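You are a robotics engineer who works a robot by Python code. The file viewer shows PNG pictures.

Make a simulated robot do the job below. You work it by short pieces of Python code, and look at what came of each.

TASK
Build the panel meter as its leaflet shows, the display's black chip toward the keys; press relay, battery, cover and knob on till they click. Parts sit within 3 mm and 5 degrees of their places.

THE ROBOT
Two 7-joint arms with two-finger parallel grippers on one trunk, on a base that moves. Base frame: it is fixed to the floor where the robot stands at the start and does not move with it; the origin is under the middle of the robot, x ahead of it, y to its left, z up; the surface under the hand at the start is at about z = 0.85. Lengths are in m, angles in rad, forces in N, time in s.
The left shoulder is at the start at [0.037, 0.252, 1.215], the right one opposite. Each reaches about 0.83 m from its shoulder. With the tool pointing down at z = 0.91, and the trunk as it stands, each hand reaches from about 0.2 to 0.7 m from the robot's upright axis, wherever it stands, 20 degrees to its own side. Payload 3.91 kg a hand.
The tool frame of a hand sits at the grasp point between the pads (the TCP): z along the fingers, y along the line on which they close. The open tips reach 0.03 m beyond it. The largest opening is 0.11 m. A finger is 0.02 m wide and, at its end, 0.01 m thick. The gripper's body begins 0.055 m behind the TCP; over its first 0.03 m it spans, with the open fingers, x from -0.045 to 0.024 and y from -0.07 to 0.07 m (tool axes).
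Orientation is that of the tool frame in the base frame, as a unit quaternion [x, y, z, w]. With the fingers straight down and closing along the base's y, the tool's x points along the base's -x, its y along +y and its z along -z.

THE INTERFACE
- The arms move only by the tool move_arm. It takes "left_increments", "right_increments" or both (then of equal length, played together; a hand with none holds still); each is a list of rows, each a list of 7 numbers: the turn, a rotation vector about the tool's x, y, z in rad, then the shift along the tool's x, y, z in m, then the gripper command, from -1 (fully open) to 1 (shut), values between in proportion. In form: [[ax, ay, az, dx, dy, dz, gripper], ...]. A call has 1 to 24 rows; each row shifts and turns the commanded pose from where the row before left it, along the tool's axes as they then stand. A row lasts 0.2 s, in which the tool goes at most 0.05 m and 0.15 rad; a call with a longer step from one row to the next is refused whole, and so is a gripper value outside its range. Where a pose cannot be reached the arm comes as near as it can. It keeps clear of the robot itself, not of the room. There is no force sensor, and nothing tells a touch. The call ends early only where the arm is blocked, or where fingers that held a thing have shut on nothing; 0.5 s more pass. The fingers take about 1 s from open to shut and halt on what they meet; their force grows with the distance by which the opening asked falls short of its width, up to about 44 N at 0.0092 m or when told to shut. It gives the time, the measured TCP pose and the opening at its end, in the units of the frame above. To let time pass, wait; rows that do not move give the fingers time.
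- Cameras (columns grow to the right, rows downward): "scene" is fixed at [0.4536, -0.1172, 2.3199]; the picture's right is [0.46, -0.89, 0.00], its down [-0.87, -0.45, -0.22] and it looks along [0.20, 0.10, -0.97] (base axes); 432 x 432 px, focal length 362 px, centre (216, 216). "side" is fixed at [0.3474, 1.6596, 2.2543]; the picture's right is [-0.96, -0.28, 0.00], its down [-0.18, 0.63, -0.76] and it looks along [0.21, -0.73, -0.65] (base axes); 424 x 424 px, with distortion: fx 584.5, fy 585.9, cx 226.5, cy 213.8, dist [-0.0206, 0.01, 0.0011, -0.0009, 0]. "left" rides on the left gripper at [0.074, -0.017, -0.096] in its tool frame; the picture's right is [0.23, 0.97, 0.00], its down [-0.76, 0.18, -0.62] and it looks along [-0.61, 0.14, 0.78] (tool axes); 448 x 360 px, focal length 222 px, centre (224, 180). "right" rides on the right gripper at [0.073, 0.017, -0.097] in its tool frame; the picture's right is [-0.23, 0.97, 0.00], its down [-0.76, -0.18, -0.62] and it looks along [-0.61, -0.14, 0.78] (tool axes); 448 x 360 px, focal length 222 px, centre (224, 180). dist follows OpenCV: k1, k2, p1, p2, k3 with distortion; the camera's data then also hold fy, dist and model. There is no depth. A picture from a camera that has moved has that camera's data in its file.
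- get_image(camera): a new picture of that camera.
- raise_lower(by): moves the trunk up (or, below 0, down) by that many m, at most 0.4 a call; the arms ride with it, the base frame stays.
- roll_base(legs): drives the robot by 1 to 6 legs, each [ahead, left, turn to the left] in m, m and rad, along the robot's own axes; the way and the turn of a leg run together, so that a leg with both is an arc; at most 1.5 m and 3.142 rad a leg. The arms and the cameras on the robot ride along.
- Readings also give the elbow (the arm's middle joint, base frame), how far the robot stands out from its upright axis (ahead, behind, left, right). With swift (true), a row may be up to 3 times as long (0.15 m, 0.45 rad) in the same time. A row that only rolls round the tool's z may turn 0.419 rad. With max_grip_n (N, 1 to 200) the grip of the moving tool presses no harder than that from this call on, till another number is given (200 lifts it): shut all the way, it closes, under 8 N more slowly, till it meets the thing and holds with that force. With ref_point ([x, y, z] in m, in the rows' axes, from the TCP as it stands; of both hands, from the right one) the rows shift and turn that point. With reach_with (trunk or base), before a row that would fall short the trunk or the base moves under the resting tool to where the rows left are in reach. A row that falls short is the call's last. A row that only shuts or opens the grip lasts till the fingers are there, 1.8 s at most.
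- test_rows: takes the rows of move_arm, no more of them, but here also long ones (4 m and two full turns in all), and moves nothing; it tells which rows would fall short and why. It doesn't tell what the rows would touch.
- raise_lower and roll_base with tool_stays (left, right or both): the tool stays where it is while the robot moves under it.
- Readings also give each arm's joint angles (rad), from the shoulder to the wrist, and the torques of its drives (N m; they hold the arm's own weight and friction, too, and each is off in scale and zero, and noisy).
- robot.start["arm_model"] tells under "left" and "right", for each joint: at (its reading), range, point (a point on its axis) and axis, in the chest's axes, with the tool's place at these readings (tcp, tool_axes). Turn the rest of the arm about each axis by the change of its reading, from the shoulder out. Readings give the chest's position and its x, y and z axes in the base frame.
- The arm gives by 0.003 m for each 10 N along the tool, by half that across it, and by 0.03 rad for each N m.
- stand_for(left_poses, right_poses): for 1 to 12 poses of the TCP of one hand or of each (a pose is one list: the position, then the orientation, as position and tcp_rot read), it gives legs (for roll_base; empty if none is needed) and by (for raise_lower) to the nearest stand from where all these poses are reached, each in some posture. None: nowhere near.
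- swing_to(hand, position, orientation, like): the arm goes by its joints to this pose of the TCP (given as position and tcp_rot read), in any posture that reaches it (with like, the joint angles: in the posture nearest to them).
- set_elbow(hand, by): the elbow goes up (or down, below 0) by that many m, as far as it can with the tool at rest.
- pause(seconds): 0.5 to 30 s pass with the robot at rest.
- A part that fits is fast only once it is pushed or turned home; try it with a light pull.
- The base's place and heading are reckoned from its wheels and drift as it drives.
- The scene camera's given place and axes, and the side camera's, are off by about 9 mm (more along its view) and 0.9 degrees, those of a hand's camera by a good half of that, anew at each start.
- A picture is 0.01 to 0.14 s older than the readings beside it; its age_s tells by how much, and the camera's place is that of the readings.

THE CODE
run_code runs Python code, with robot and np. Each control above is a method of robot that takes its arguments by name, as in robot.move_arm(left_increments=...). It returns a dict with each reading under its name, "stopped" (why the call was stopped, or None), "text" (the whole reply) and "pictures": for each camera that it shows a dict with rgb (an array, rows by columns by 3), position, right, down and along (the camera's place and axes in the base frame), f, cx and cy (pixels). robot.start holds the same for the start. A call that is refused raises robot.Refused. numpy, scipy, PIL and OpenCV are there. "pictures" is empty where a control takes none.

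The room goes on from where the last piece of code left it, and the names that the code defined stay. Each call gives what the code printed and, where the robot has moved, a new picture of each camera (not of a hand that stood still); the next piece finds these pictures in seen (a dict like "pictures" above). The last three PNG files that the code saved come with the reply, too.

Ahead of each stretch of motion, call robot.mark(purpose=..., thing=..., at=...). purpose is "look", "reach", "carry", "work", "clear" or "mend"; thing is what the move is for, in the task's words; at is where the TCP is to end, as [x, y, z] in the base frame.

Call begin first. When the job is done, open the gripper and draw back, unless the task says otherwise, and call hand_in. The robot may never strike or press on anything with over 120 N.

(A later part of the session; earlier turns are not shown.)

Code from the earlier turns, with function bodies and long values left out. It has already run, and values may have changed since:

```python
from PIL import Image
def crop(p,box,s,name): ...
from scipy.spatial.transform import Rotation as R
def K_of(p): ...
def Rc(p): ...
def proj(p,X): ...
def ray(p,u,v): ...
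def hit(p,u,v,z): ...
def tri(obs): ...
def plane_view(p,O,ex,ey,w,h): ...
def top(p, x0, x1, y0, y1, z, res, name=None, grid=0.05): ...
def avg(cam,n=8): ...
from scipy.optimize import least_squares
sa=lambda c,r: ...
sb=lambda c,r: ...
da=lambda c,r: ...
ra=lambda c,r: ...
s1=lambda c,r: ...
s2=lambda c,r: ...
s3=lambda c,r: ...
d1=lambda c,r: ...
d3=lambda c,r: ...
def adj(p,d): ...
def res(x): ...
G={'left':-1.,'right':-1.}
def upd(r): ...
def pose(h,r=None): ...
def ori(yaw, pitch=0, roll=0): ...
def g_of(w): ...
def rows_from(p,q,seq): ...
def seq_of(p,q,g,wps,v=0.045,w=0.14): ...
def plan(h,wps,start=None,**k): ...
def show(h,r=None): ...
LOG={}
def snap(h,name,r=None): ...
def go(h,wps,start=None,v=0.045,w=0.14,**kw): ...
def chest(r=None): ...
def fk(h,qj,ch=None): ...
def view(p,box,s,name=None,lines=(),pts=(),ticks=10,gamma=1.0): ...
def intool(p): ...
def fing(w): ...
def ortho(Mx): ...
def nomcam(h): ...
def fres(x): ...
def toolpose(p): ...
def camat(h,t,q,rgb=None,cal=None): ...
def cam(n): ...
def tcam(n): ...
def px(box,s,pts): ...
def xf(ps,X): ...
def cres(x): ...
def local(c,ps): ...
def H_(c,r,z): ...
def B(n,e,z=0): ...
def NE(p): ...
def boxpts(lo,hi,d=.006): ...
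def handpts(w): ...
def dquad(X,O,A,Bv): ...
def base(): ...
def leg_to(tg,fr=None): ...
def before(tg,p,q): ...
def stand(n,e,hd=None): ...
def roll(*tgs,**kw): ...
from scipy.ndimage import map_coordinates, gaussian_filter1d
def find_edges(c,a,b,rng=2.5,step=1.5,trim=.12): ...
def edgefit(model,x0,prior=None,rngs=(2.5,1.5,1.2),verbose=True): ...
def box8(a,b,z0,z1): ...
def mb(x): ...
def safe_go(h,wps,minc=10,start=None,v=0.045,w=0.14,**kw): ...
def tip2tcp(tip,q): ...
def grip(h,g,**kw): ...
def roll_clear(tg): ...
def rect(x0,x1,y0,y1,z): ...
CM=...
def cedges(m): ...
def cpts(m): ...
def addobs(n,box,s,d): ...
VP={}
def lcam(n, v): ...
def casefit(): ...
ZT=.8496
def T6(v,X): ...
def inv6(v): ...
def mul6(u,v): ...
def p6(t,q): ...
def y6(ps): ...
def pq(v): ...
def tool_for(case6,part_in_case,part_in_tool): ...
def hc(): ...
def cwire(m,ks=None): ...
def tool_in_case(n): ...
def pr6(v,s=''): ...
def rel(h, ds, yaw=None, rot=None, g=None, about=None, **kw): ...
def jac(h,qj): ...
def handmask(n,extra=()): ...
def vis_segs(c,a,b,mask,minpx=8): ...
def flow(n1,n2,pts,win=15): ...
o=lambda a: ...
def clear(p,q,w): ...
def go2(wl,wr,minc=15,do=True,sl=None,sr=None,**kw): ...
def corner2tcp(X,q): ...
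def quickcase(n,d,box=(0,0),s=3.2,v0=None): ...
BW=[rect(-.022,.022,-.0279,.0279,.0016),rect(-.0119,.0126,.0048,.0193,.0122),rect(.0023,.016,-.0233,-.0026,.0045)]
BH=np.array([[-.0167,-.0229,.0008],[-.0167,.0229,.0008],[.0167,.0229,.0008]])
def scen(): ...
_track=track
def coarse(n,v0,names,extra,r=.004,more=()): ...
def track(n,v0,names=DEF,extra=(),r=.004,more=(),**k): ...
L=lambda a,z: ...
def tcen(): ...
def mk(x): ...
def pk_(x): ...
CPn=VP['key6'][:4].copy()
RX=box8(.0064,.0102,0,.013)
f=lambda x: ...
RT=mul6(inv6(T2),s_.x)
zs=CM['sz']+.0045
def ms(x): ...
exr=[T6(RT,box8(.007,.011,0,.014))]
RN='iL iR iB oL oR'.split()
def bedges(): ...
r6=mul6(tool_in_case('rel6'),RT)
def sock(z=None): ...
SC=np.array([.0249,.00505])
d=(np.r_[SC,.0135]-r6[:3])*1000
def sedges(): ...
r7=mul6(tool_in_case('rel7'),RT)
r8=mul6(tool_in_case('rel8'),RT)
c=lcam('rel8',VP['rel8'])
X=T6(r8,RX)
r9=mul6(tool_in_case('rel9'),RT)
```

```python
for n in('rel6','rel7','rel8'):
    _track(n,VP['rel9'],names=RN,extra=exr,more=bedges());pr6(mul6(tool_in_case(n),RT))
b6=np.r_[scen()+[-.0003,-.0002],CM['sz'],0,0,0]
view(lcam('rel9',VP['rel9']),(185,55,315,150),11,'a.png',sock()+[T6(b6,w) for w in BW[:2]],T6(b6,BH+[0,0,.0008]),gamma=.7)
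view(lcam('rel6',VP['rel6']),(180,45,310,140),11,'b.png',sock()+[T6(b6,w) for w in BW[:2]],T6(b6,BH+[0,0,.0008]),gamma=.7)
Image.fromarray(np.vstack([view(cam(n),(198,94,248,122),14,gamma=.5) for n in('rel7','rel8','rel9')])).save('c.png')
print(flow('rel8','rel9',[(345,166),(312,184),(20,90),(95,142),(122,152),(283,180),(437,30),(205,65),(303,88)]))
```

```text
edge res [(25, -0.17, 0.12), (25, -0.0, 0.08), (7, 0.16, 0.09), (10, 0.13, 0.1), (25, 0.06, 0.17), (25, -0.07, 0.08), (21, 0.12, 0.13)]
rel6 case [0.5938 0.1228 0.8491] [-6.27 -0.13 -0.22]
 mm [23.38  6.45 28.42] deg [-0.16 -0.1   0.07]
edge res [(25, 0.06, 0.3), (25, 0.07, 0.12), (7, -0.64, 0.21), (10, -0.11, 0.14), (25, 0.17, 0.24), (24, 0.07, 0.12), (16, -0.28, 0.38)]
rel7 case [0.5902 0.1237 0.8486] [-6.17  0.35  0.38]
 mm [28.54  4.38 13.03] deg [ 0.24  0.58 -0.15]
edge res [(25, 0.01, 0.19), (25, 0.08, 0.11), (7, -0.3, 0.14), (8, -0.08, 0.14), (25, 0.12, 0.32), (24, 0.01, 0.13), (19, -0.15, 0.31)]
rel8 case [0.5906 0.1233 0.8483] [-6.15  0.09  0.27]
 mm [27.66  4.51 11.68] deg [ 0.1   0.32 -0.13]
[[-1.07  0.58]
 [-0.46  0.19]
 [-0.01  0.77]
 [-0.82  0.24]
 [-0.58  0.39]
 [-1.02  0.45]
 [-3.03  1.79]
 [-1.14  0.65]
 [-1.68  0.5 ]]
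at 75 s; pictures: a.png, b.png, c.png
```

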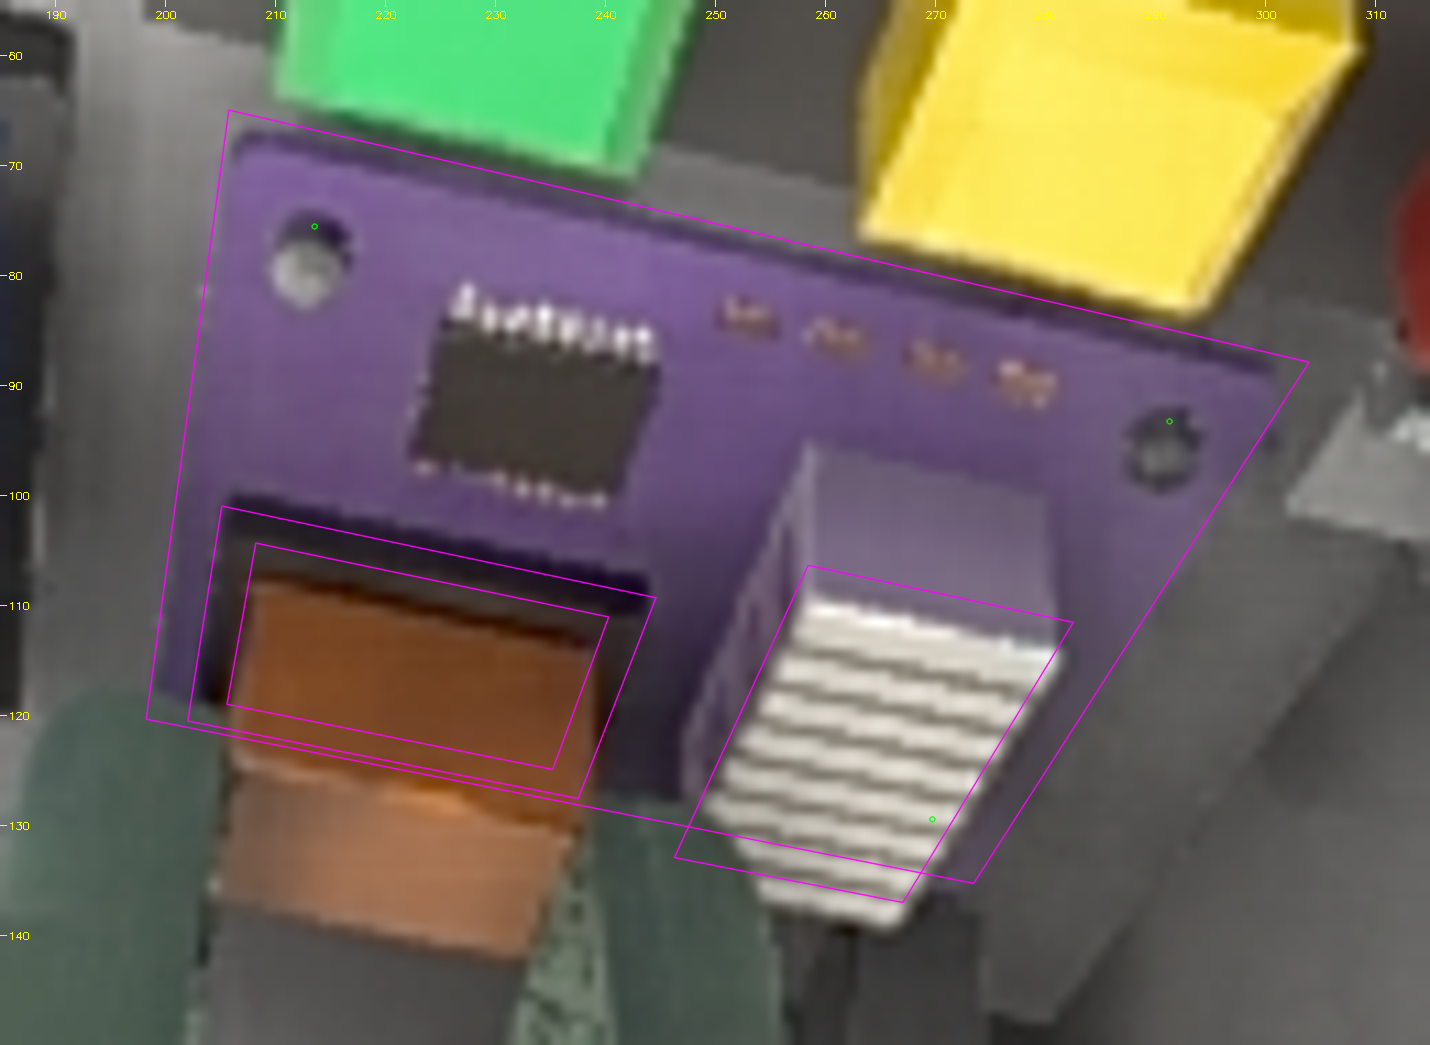

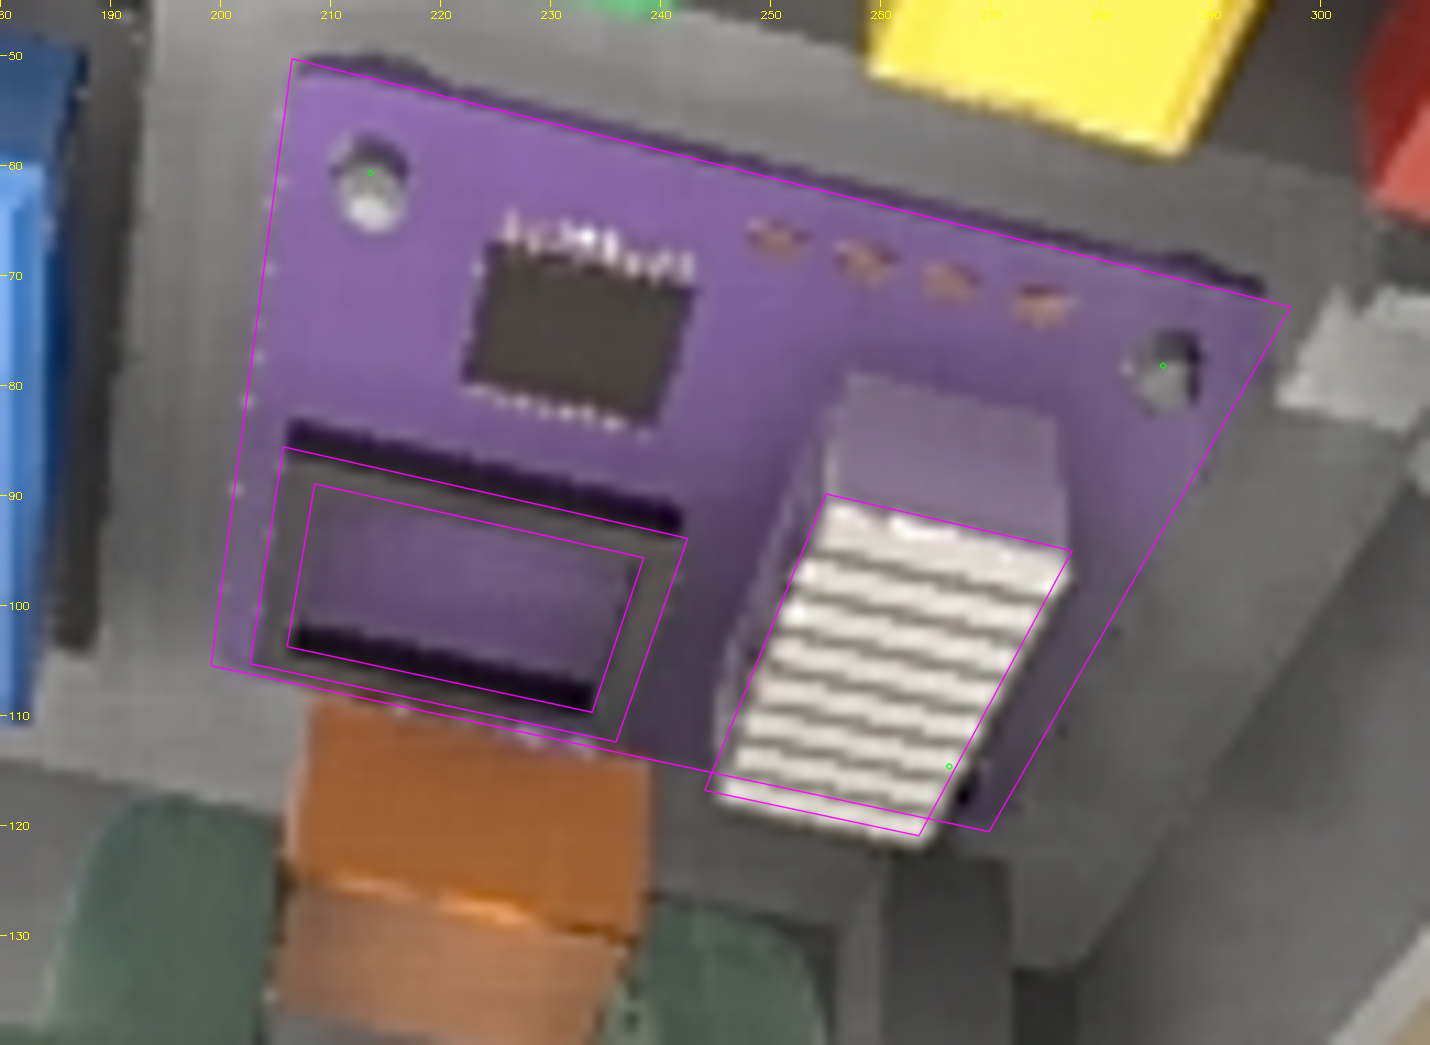

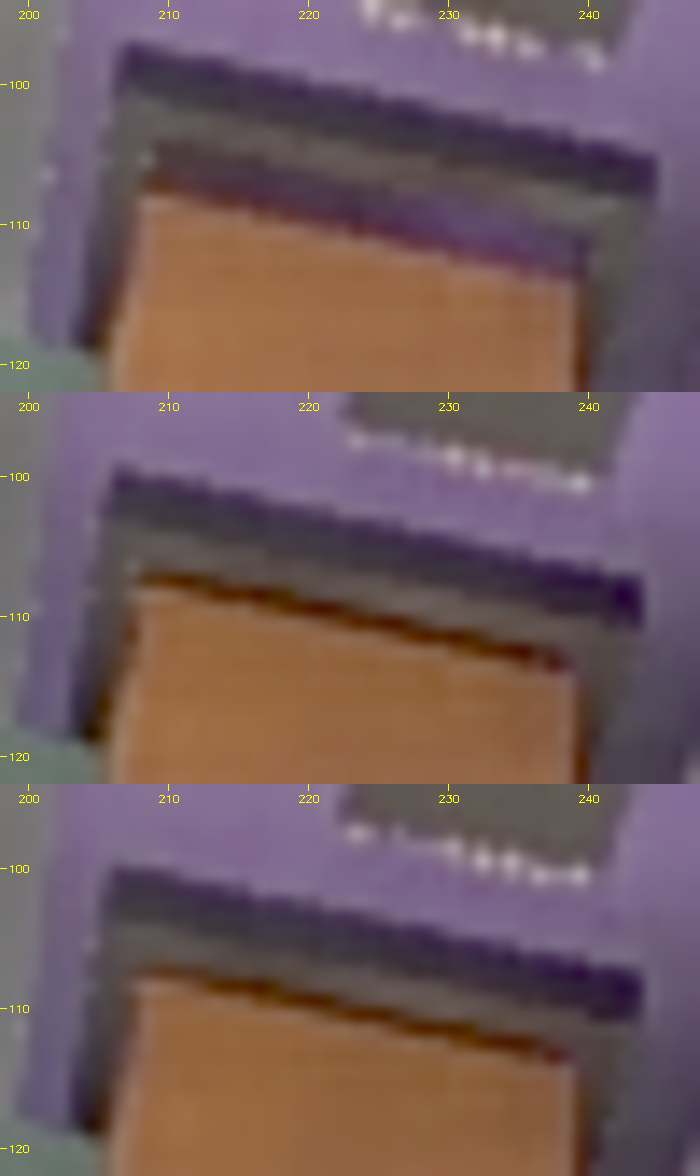

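```python
robot.mark(purpose='mend',thing='relay',at=(pose('left')[0]+[0,0,.001]).tolist())
rel('left',[(0,0,2.2),(0,0,2.0)])
snap('left','rel10')
view(cam('rel10'),(185,55,315,150),11,'a.png',gamma=.7)
Image.fromarray(np.vstack([view(cam(n),(198,94,248,120),22,gamma=.5) for n in('rel9','rel10')])).save('c.png')
print(flow('rel9','rel10',[(345,166),(312,184),(20,90),(95,142),(122,152),(283,180),(437,30),(224,86),(244,88),(259,109),(280,114)]))
```

```text
left [0.6109 0.1263 0.9018] ypr [-6.7173 24.7343  0.4168] w 0.0192 q [1.564, 0.105, -1.684, 1.745, 0.846, -1.653, 1.953] tau [15.77, -0.69, 9.19, 1.76, -0.52, 0.03, 0.11] elb [0.6516, 0.4151, 1.1138]
 stopped None moved mm [-0.173   0.6856  0.4   ] asked [0.  0.  4.2]
[[-0.31 -0.44]
 [-0.1  -0.26]
 [ 0.85 -1.07]
 [ 1.07 -0.27]
 [ 0.47 -0.81]
 [-0.09 -0.8 ]
 [-2.39 -1.13]
 [ 0.23 -0.64]
 [ 0.14 -0.48]
 [-0.31 -0.54]
 [-0.3  -0.54]]
at 76 s; pictures: scene, side, a.png, c.png
```

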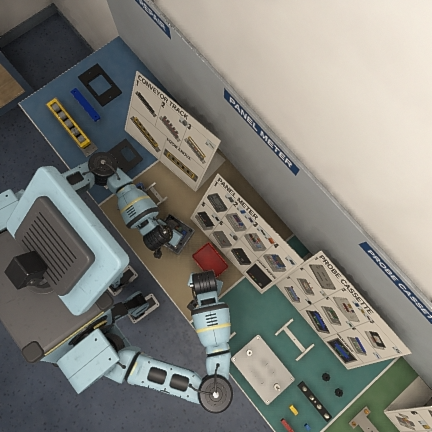

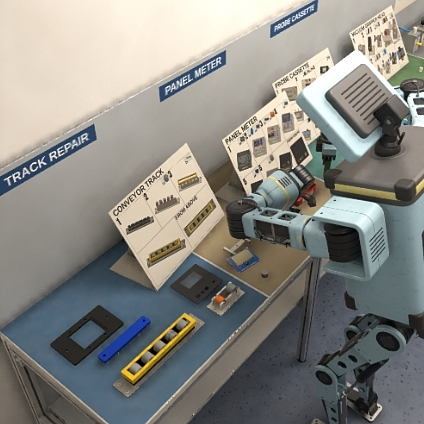

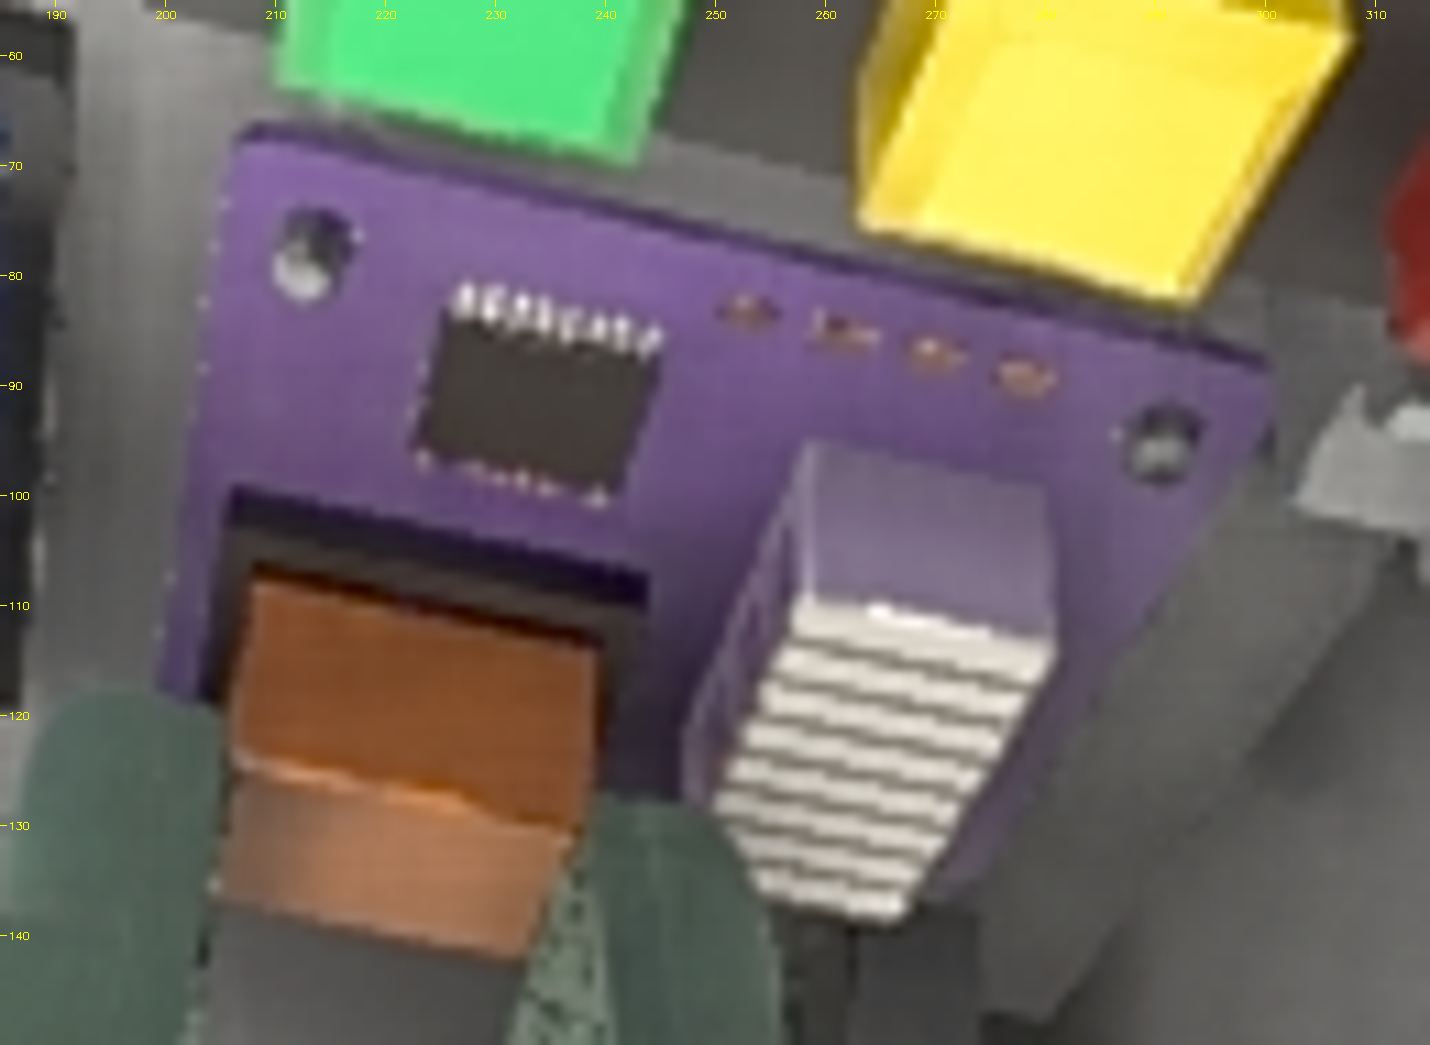

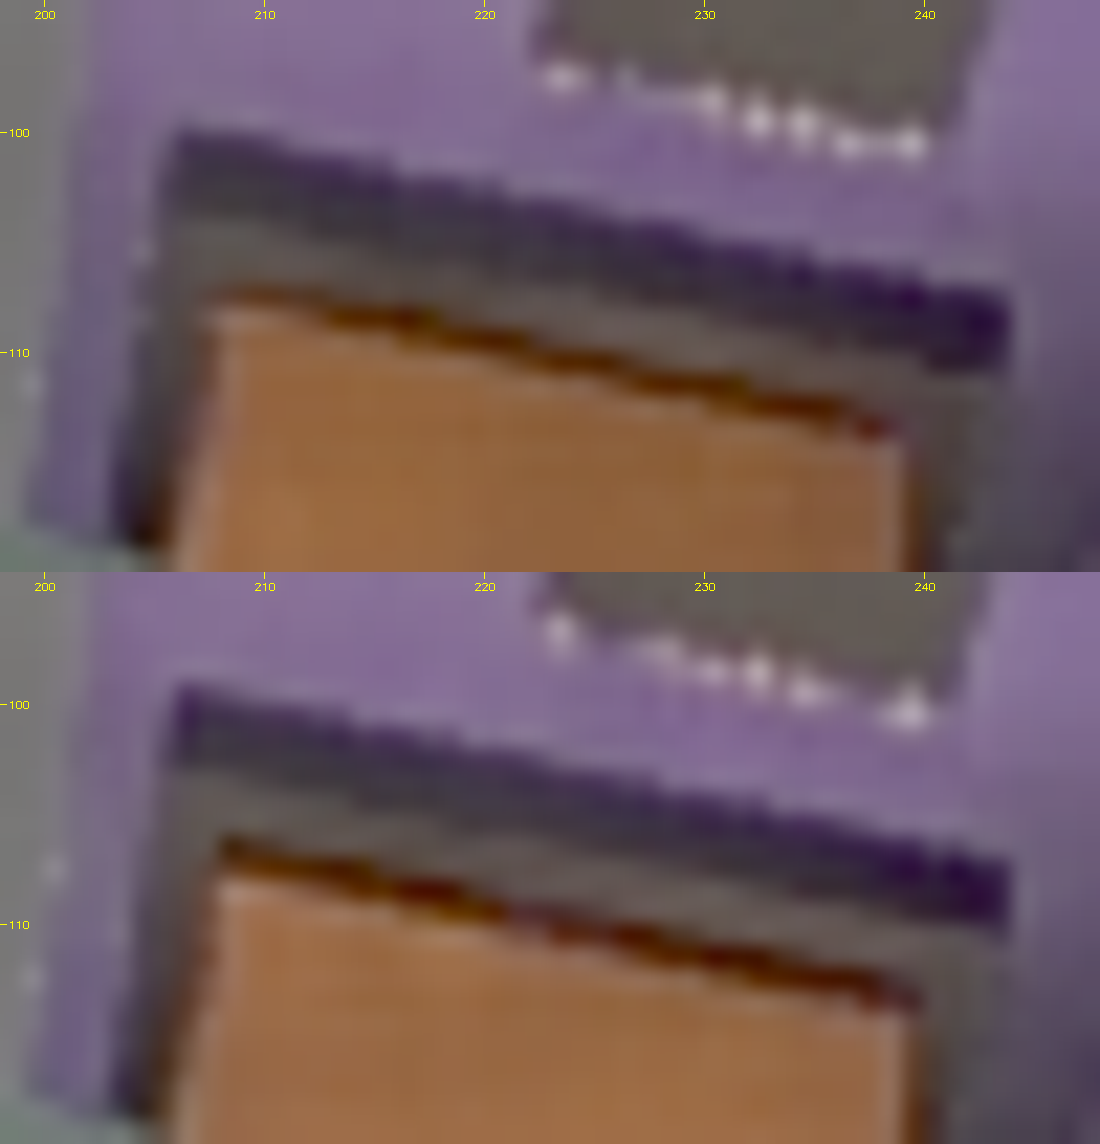

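```python
robot.mark(purpose='work',thing='relay',at=(pose('left')[0]-[0,0,.004]).tolist())
rel('left',[(0,0.1,-.8),(0,0,-1.4),(0,0,-1.6)])
snap('left','rel11')
view(cam('rel11'),(190,90,275,150),16,'b.png',gamma=.6)
print(flow('rel10','rel11',[(345,166),(312,184),(20,90),(95,142),(122,152),(283,180),(437,30),(224,86),(244,88),(259,109),(280,114)]))
```

```text
left [0.6105 0.1268 0.9005] ypr [-6.7418 24.7408  0.3051] w 0.0192 q [1.56, 0.103, -1.686, 1.742, 0.841, -1.653, 1.951] tau [12.69, -1.19, 6.9, 0.69, -0.28, 0.48, 0.15] elb [0.6532, 0.4168, 1.1104]
 stopped None moved mm [-0.4503  0.4552 -1.3   ] asked [-0.   0.1 -3.8]
[[ 0.17  0.4 ]
 [ 0.28  0.07]
 [-1.06  0.27]
 [-1.03  0.17]
 [-0.53  0.53]
 [-0.09  0.6 ]
 [ 2.02  0.97]
 [-0.52  0.63]
 [-0.42  0.62]
 [ 0.08  0.43]
 [ 0.14  0.46]]
at 77 s; pictures: scene, side, b.png
```

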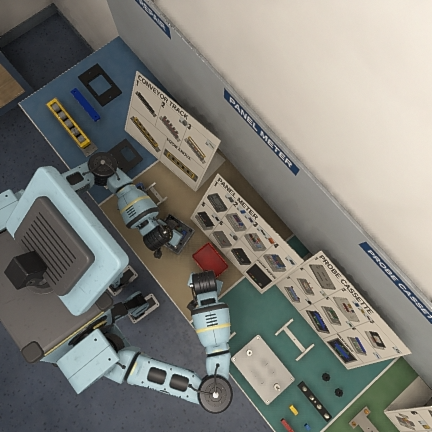

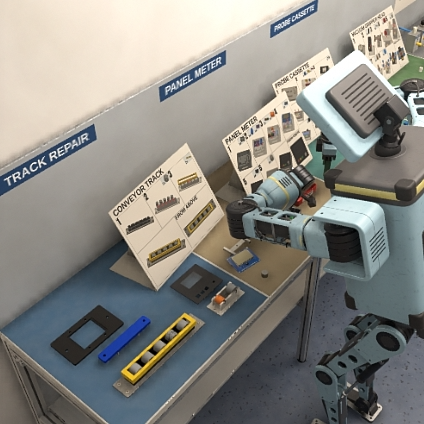

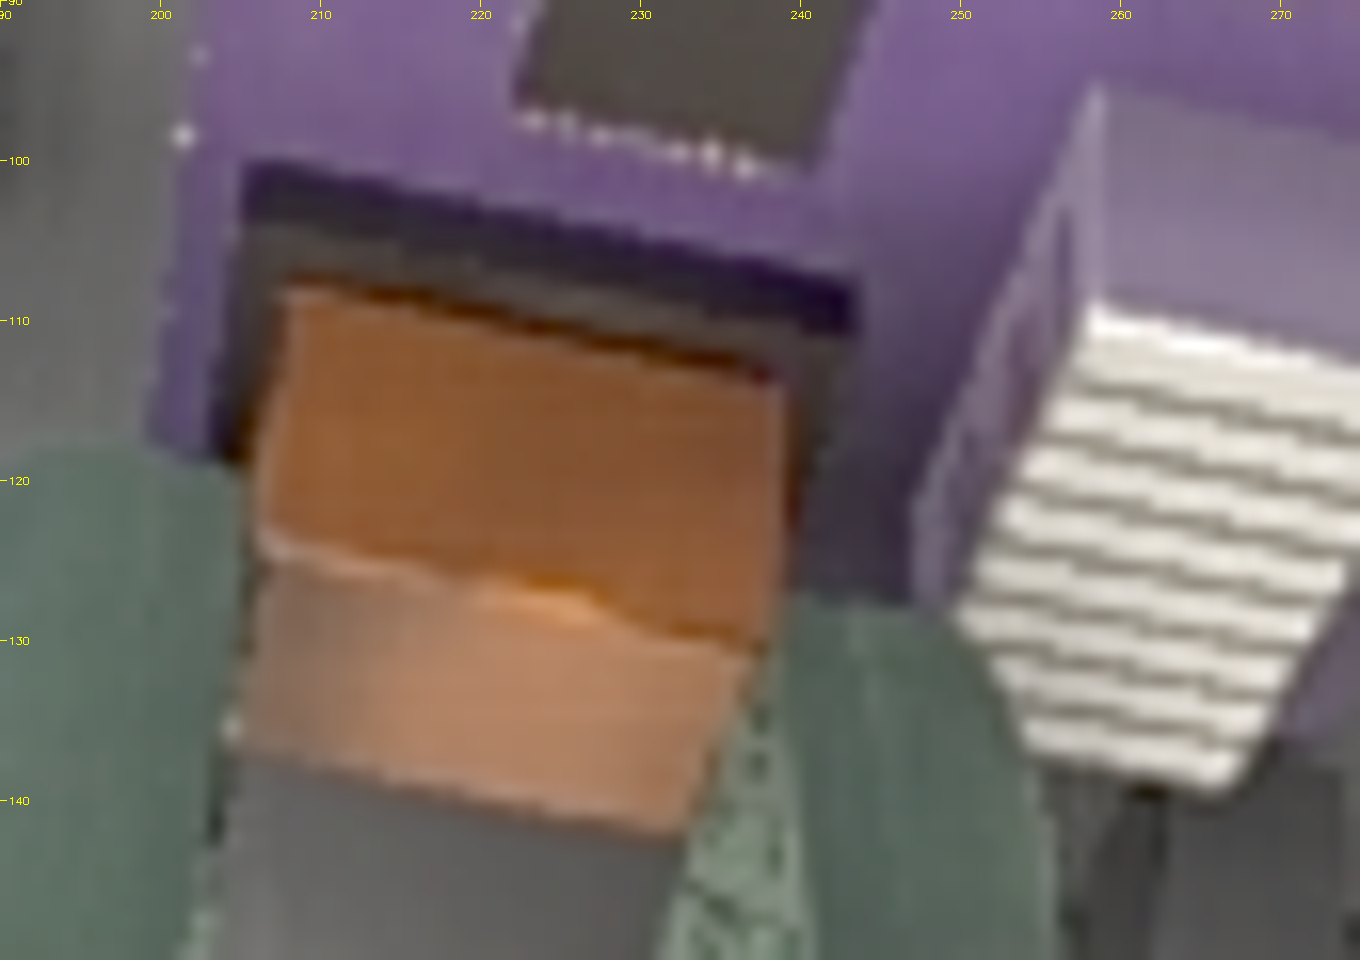

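```python
def dmotion(c,segs,nA,nB,rot_sigma=.003,rng=2.5):
    rowsJ=[];y=[]
    cA=dict(c,rgb=LOG[nA]['rgb']);imA=LOG[nA]['rgb'].astype(float);imB=LOG[nB]['rgb'].astype(float)
    for a,b in segs:
        ua,ub=proj(c,[a,b]);L=np.linalg.norm(ub-ua);k=max(1,int(L/25))
        for i in range(k):
            X0=a+(b-a)*(i+.1)/k;X1=a+(b-a)*(i+.9)/k;u0,u1=proj(c,[X0,X1]);d=(u1-u0)/np.linalg.norm(u1-u0);nn=np.array([-d[1],d[0]])
            ts=np.arange(-9,9.01,.1);P_=u0+np.linspace(0,1,30)[:,None,None]*(u1-u0)+ts[None,:,None]*nn-.5
            g=[gaussian_filter1d(np.stack([map_coordinates(im[...,j],[P_[...,1],P_[...,0]],order=1,mode='nearest').mean(0) for j in range(3)],1),4,axis=0,order=1) for im in(imA,imB)]
            A=g[0][55:126];sh=np.arange(-50,51);cc=np.array([(A*g[1][55+s:126+s]).sum()/np.linalg.norm(A)/np.linalg.norm(g[1][55+s:126+s]) for s in sh]);j=np.argmax(cc)
            if cc[j]<.9 or j in(0,100): continue
            off=(sh[j]+.5*(cc[j-1]-cc[j+1])/(cc[j-1]-2*cc[j]+cc[j+1]))*.1
            Xm=(X0+X1)/2;O=np.r_[SC,zs]
            rowsJ.append([((proj(c,T6(e*1e-5,Xm-O)+O)-proj(c,Xm))[0]@nn)/1e-5 for e in np.eye(6)]);y.append(off)
    J=np.array(rowsJ);y=np.array(y);s_=least_squares(lambda x:np.r_[(J@x-y)/.08,x[3:]/rot_sigma],np.zeros(6),loss='soft_l1',x_scale=1e-3)
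    print(nA,nB,'hand moved mm',np.round(-s_.x[:3]*1000,2),'deg',np.round(-np.degrees(s_.x[3:]),2),'sd',np.round(np.sqrt(np.diag(np.linalg.inv(s_.jac.T@s_.jac)))[:3]*1000,2),len(y),'rms',np.std(J@s_.x-y).round(2));return -s_.x
def rsegs(r): return [(r[i],r[i+1]) for i in range(4)]
c6=lcam('rel6',VP['rel6']);zb=CM['sz']+.0016
o6=px((180,45),11,[(288,420),(685,507),(826,501),(1074,562),(932,846),(489,241),(698,287),(657,429),(459,378)]);zz=[zb,zb]+[zb+.0106]*3+[zb+.0016]*4
XB=np.array([hit(c6,*o,z) for o,z in zip(o6,zz)]);print(XB*1000)
o9=px((185,55),11,[(231,493),(648,579),(806,595),(1064,652),(899,928),(441,317),(662,367),(619,502),(408,458)])
v6=VP['rel6'];s_=least_squares(lambda x:(proj(lcam('rel9',np.r_[x,v6[4:]]),XB)-o9).ravel(),v6[:4]);VP['rel9']=np.r_[s_.x,v6[4:]];print(VP['rel9'],s_.fun.round(1));pr6(mul6(tool_in_case('rel9'),RT))
c9=lcam('rel9',VP['rel9']);mask=handmask('rel9',exr);E=cedges(CM)
caseS=[s for e in [E[k] for k in('iL','iR','iB','oL','oR','iF','hbF')]+rsegs(rect(-.003,.037,-.037,-.021,.0175)) for s in vis_segs(c9,*e,mask)]
sinkT=[XB[2],XB[3],XB[4],XB[4]+XB[2]-XB[3]]
boardS=[(XB[0],XB[1]),(XB[2],XB[3]),(XB[3],XB[4]),(XB[2],XB[2]*.4+sinkT[3]*.6),(XB[4],XB[4]*.5+sinkT[3]*.5),(XB[6],XB[7]),(XB[5],XB[8])]+[tuple(hit(c9,*px((185,55),11,a),zb) for a in ab) for ab in(((650,220),(850,265)),((225,200),(170,620)))]
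for a,b in(('rel7','rel8'),('rel8','rel9'),('rel9','rel10'),('rel10','rel11'),('rel9','rel11')):
    dmotion(c9,caseS,a,b);dmotion(c9,boardS,a,b,rot_sigma=.001)
```

```text
[[16.4315 -7.4677  8.2713]
 [16.1711 17.2948  8.2713]
 [ 4.4273 22.7726 18.8713]
 [ 4.6836 37.5454 18.8713]
 [29.1352 38.2628 18.8713]
 [ 0.3008  1.8634  9.8713]
 [ 0.0399 13.6556  9.8713]
 [ 9.7454 13.8942  9.8713]
 [ 9.4097  1.9128  9.8713]]
[ 0.5945  0.1223  0.8484 -0.1145 -0.0023 -0.0038] [-0.3 -0.3 -0.1  0.  -0.5 -0.1 -0.1  0.3  0.6 -0.3  0.1  0.3  0.2  0.   0.   0.3  0.1 -0.4]
 mm [24.93  4.97 12.38] deg [-0.06 -0.16  0.33]
rel7 rel8 hand moved mm [-0.07 -0.02 -1.5 ] deg [ 0.25 -0.08  0.01] sd [0.03 0.03 0.04] 33 rms 0.57
rel7 rel8 hand moved mm [-0.77  0.24 -1.38] deg [-0.01 -0.    0.02] sd [0.12 0.04 0.13] 9 rms 0.05
rel8 rel9 hand moved mm [-0.6   0.48  0.  ] deg [ 0.    0.06 -0.03] sd [0.02 0.02 0.02] 36 rms 0.22
rel8 rel9 hand moved mm [-0.1   0.04 -0.04] deg [ 0.03  0.01 -0.01] sd [0.15 0.05 0.16] 9 rms 0.08
rel9 rel10 hand moved mm [-0.34  0.    0.69] deg [-0.17  0.13  0.  ] sd [0.02 0.02 0.02] 36 rms 0.73
rel9 rel10 hand moved mm [-0.17 -0.05  0.6 ] deg [-0.02  0.01  0.  ] sd [0.13 0.04 0.14] 9 rms 0.04
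rel10 rel11 hand moved mm [ 0.38  0.08 -0.66] deg [ 0.08 -0.14  0.04] sd [0.02 0.02 0.02] 36 rms 0.42
rel10 rel11 hand moved mm [-0.01  0.1  -0.47] deg [ 0.02  0.01 -0.05] sd [0.14 0.05 0.14] 9 rms 0.06
rel9 rel11 hand moved mm [0.04 0.06 0.03] deg [-0.06 -0.02  0.03] sd [0.02 0.02 0.02] 35 rms 0.02
rel9 rel11 hand moved mm [-0.17  0.07  0.13] deg [ 0.01  0.01 -0.04] sd [0.16 0.06 0.17] 9 rms 0.08
at 77 s; pictures: none, as the robot has not moved
```

```python
rel('left',[(0.2,0,-2),(0.2,0,-2)])
snap('left','rel12')
view(cam('rel12'),(190,90,275,150),16,'b.png',gamma=.6)
dmotion(c9,caseS,'rel11','rel12',rot_sigma=.01);dmotion(c9,boardS,'rel11','rel12',rot_sigma=.003)
```

```text
left [0.6104 0.1267 0.9003] ypr [-6.7759 24.9428  0.6777] w 0.0192 q [1.559, 0.098, -1.688, 1.737, 0.84, -1.658, 1.95] tau [9.3, -0.74, 4.32, -0.01, 0.35, 1.15, 0.23] elb [0.6526, 0.4139, 1.112]
 stopped None moved mm [-0.0889 -0.1099 -0.2   ] asked [ 0.4 -0.  -4. ]
rel11 rel12 hand moved mm [ 0.09  0.02 -0.18] deg [ 0.33 -0.21 -0.  ] sd [0.02 0.02 0.02] 36 rms 0.03
rel11 rel12 hand moved mm [ 0.15  0.09 -0.31] deg [ 0.19 -0.12  0.  ] sd [0.18 0.07 0.18] 9 rms 0.06
at 78 s; pictures: scene, side, b.png
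```

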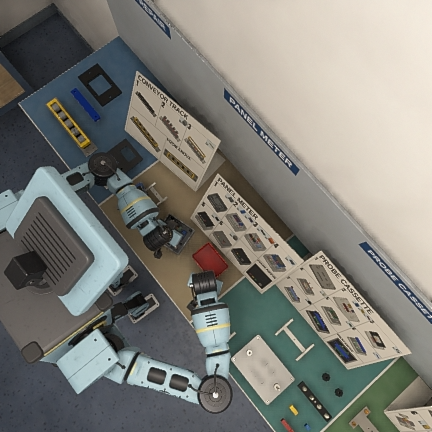

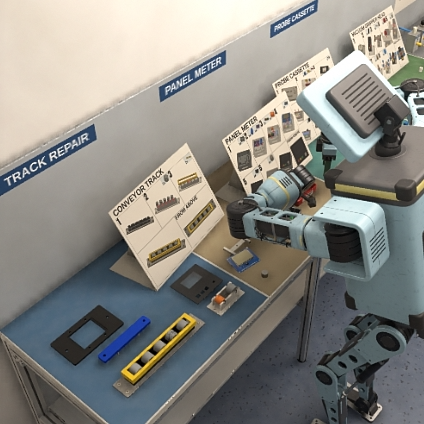

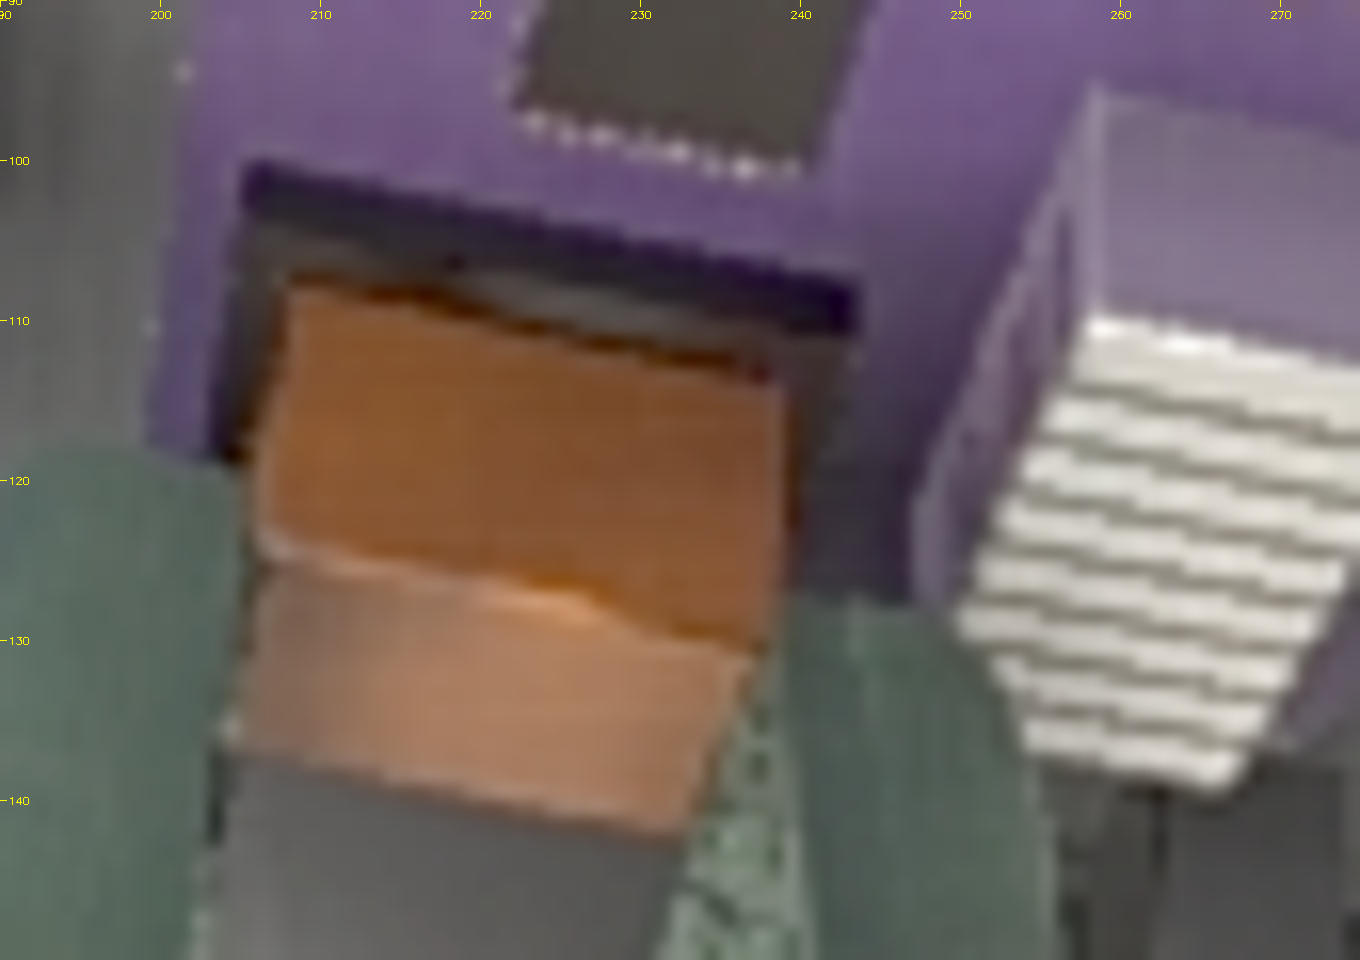

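```python
p,q=pose('left');Q=R.from_euler('z',CPn[3]);p2=p+Q.apply([-.0004,-.0001,.0069])
upd(robot.move_arm(left_increments=rows_from(p,q,[((p+p2)/2,q,1),(p2,q,1),(p2,q,1),(p2,q,g_of(.026))])));G['left']=g_of(.026);show('left')
snap('left','rel13')
view(cam('rel13'),(190,90,275,150),16,'b.png',gamma=.6)
dmotion(c9,caseS,'rel11','rel13',rot_sigma=.01);
```

```text
left [0.6105 0.1268 0.9008] ypr [-6.7435 24.629   0.2986] w 0.0265 q [1.559, 0.105, -1.681, 1.745, 0.841, -1.656, 1.95] tau [15.05, -0.77, 8.92, 1.62, -0.59, 0.1, 0.12] elb [0.6529, 0.4171, 1.1107]
rel11 rel13 hand moved mm [-0.39 -2.54  0.26] deg [-0.    0.09 -0.67] sd [0.02 0.02 0.02] 32 rms 0.08
at 79 s; pictures: scene, left, side, b.png
```

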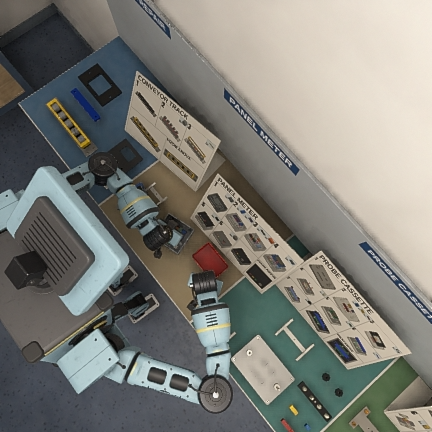

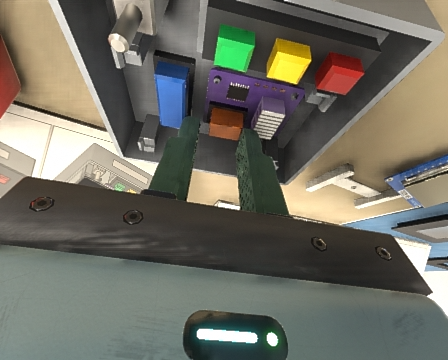

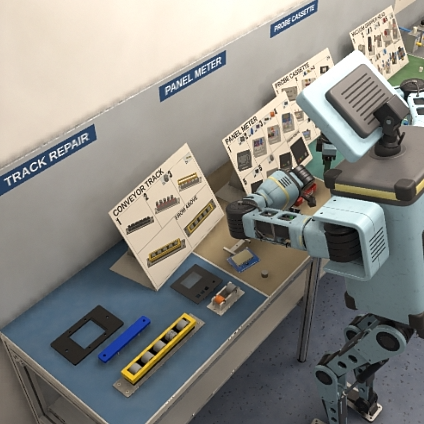

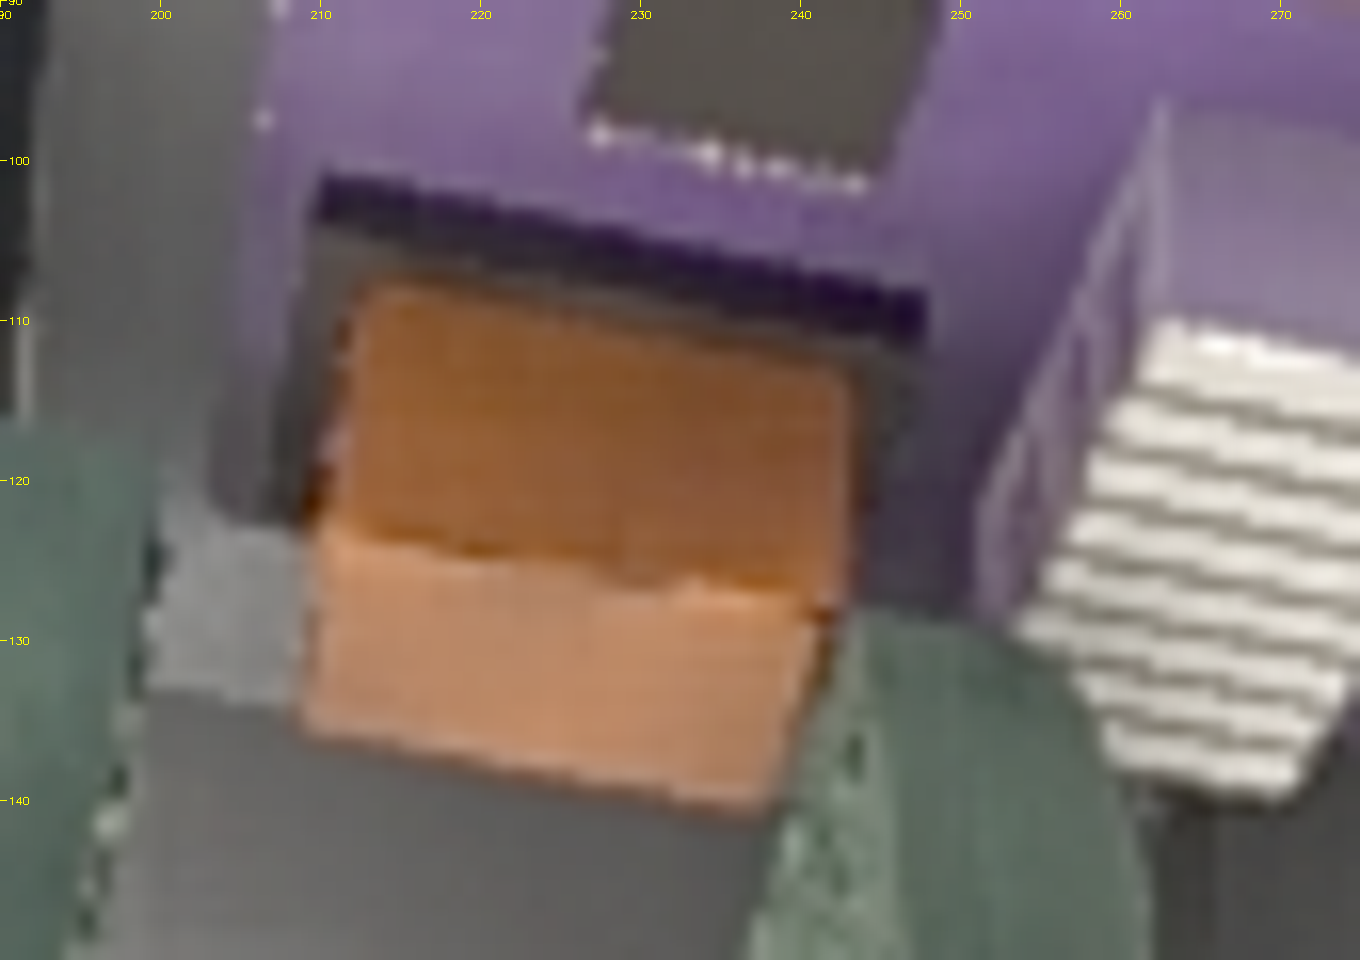

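```python
CPn=np.array([.5932,.1248,ZT,np.radians(-5.5)]);p,q=pose('left')
qh=ori(np.degrees(CPn[3])-90);ph=tip2tcp(xf(CPn,[*SC,.04]),qh)
robot.mark(purpose='reach',thing='relay',at=(ph-[0,0,.025]).tolist())
safe_go('left',[(p+[0,0,.026],q,None,.013),(ph,qh,g_of(.022))],minc=20)
snap('left','rel14')
LN='iF iL iR iB oF oB'.split()
track('rel14',CPn,names=LN,r=.004,img='a.png');pr6(tool_in_case('rel14'))
view(lcam('rel14',VP['rel14']),(180,80,270,150),15,'b.png',sock(),gamma=.7)
```

```text
min clearance 62 | every row is in reach
left [0.6178 0.128  0.9182] ypr [-95.3529  -0.2543   0.2316] w 0.0223 q [1.712, 0.152, -1.696, 1.574, 1.407, -1.428, 0.18] tau [17.28, -0.04, 9.3, 0.75, -0.27, 0.13, 0.16] elb [0.6714, 0.4232, 1.1578]
 err mm [-0.6694  0.5598 -1.4   ] deg [ 0.2313 -0.2546  0.1476] t 81.9
edge res [(25, 0.03, 0.13), (25, 0.0, 0.08), (25, -0.01, 0.1), (25, -0.02, 0.08), (25, 0.02, 0.1)]
rel14 case [0.5939 0.126  0.849 ] [-5.51 -0.01  0.01]
 mm [23.94  3.97 69.27] deg [127.03 127.43   0.49]
at 82 s; pictures: scene, left, side, a.png, b.png
```

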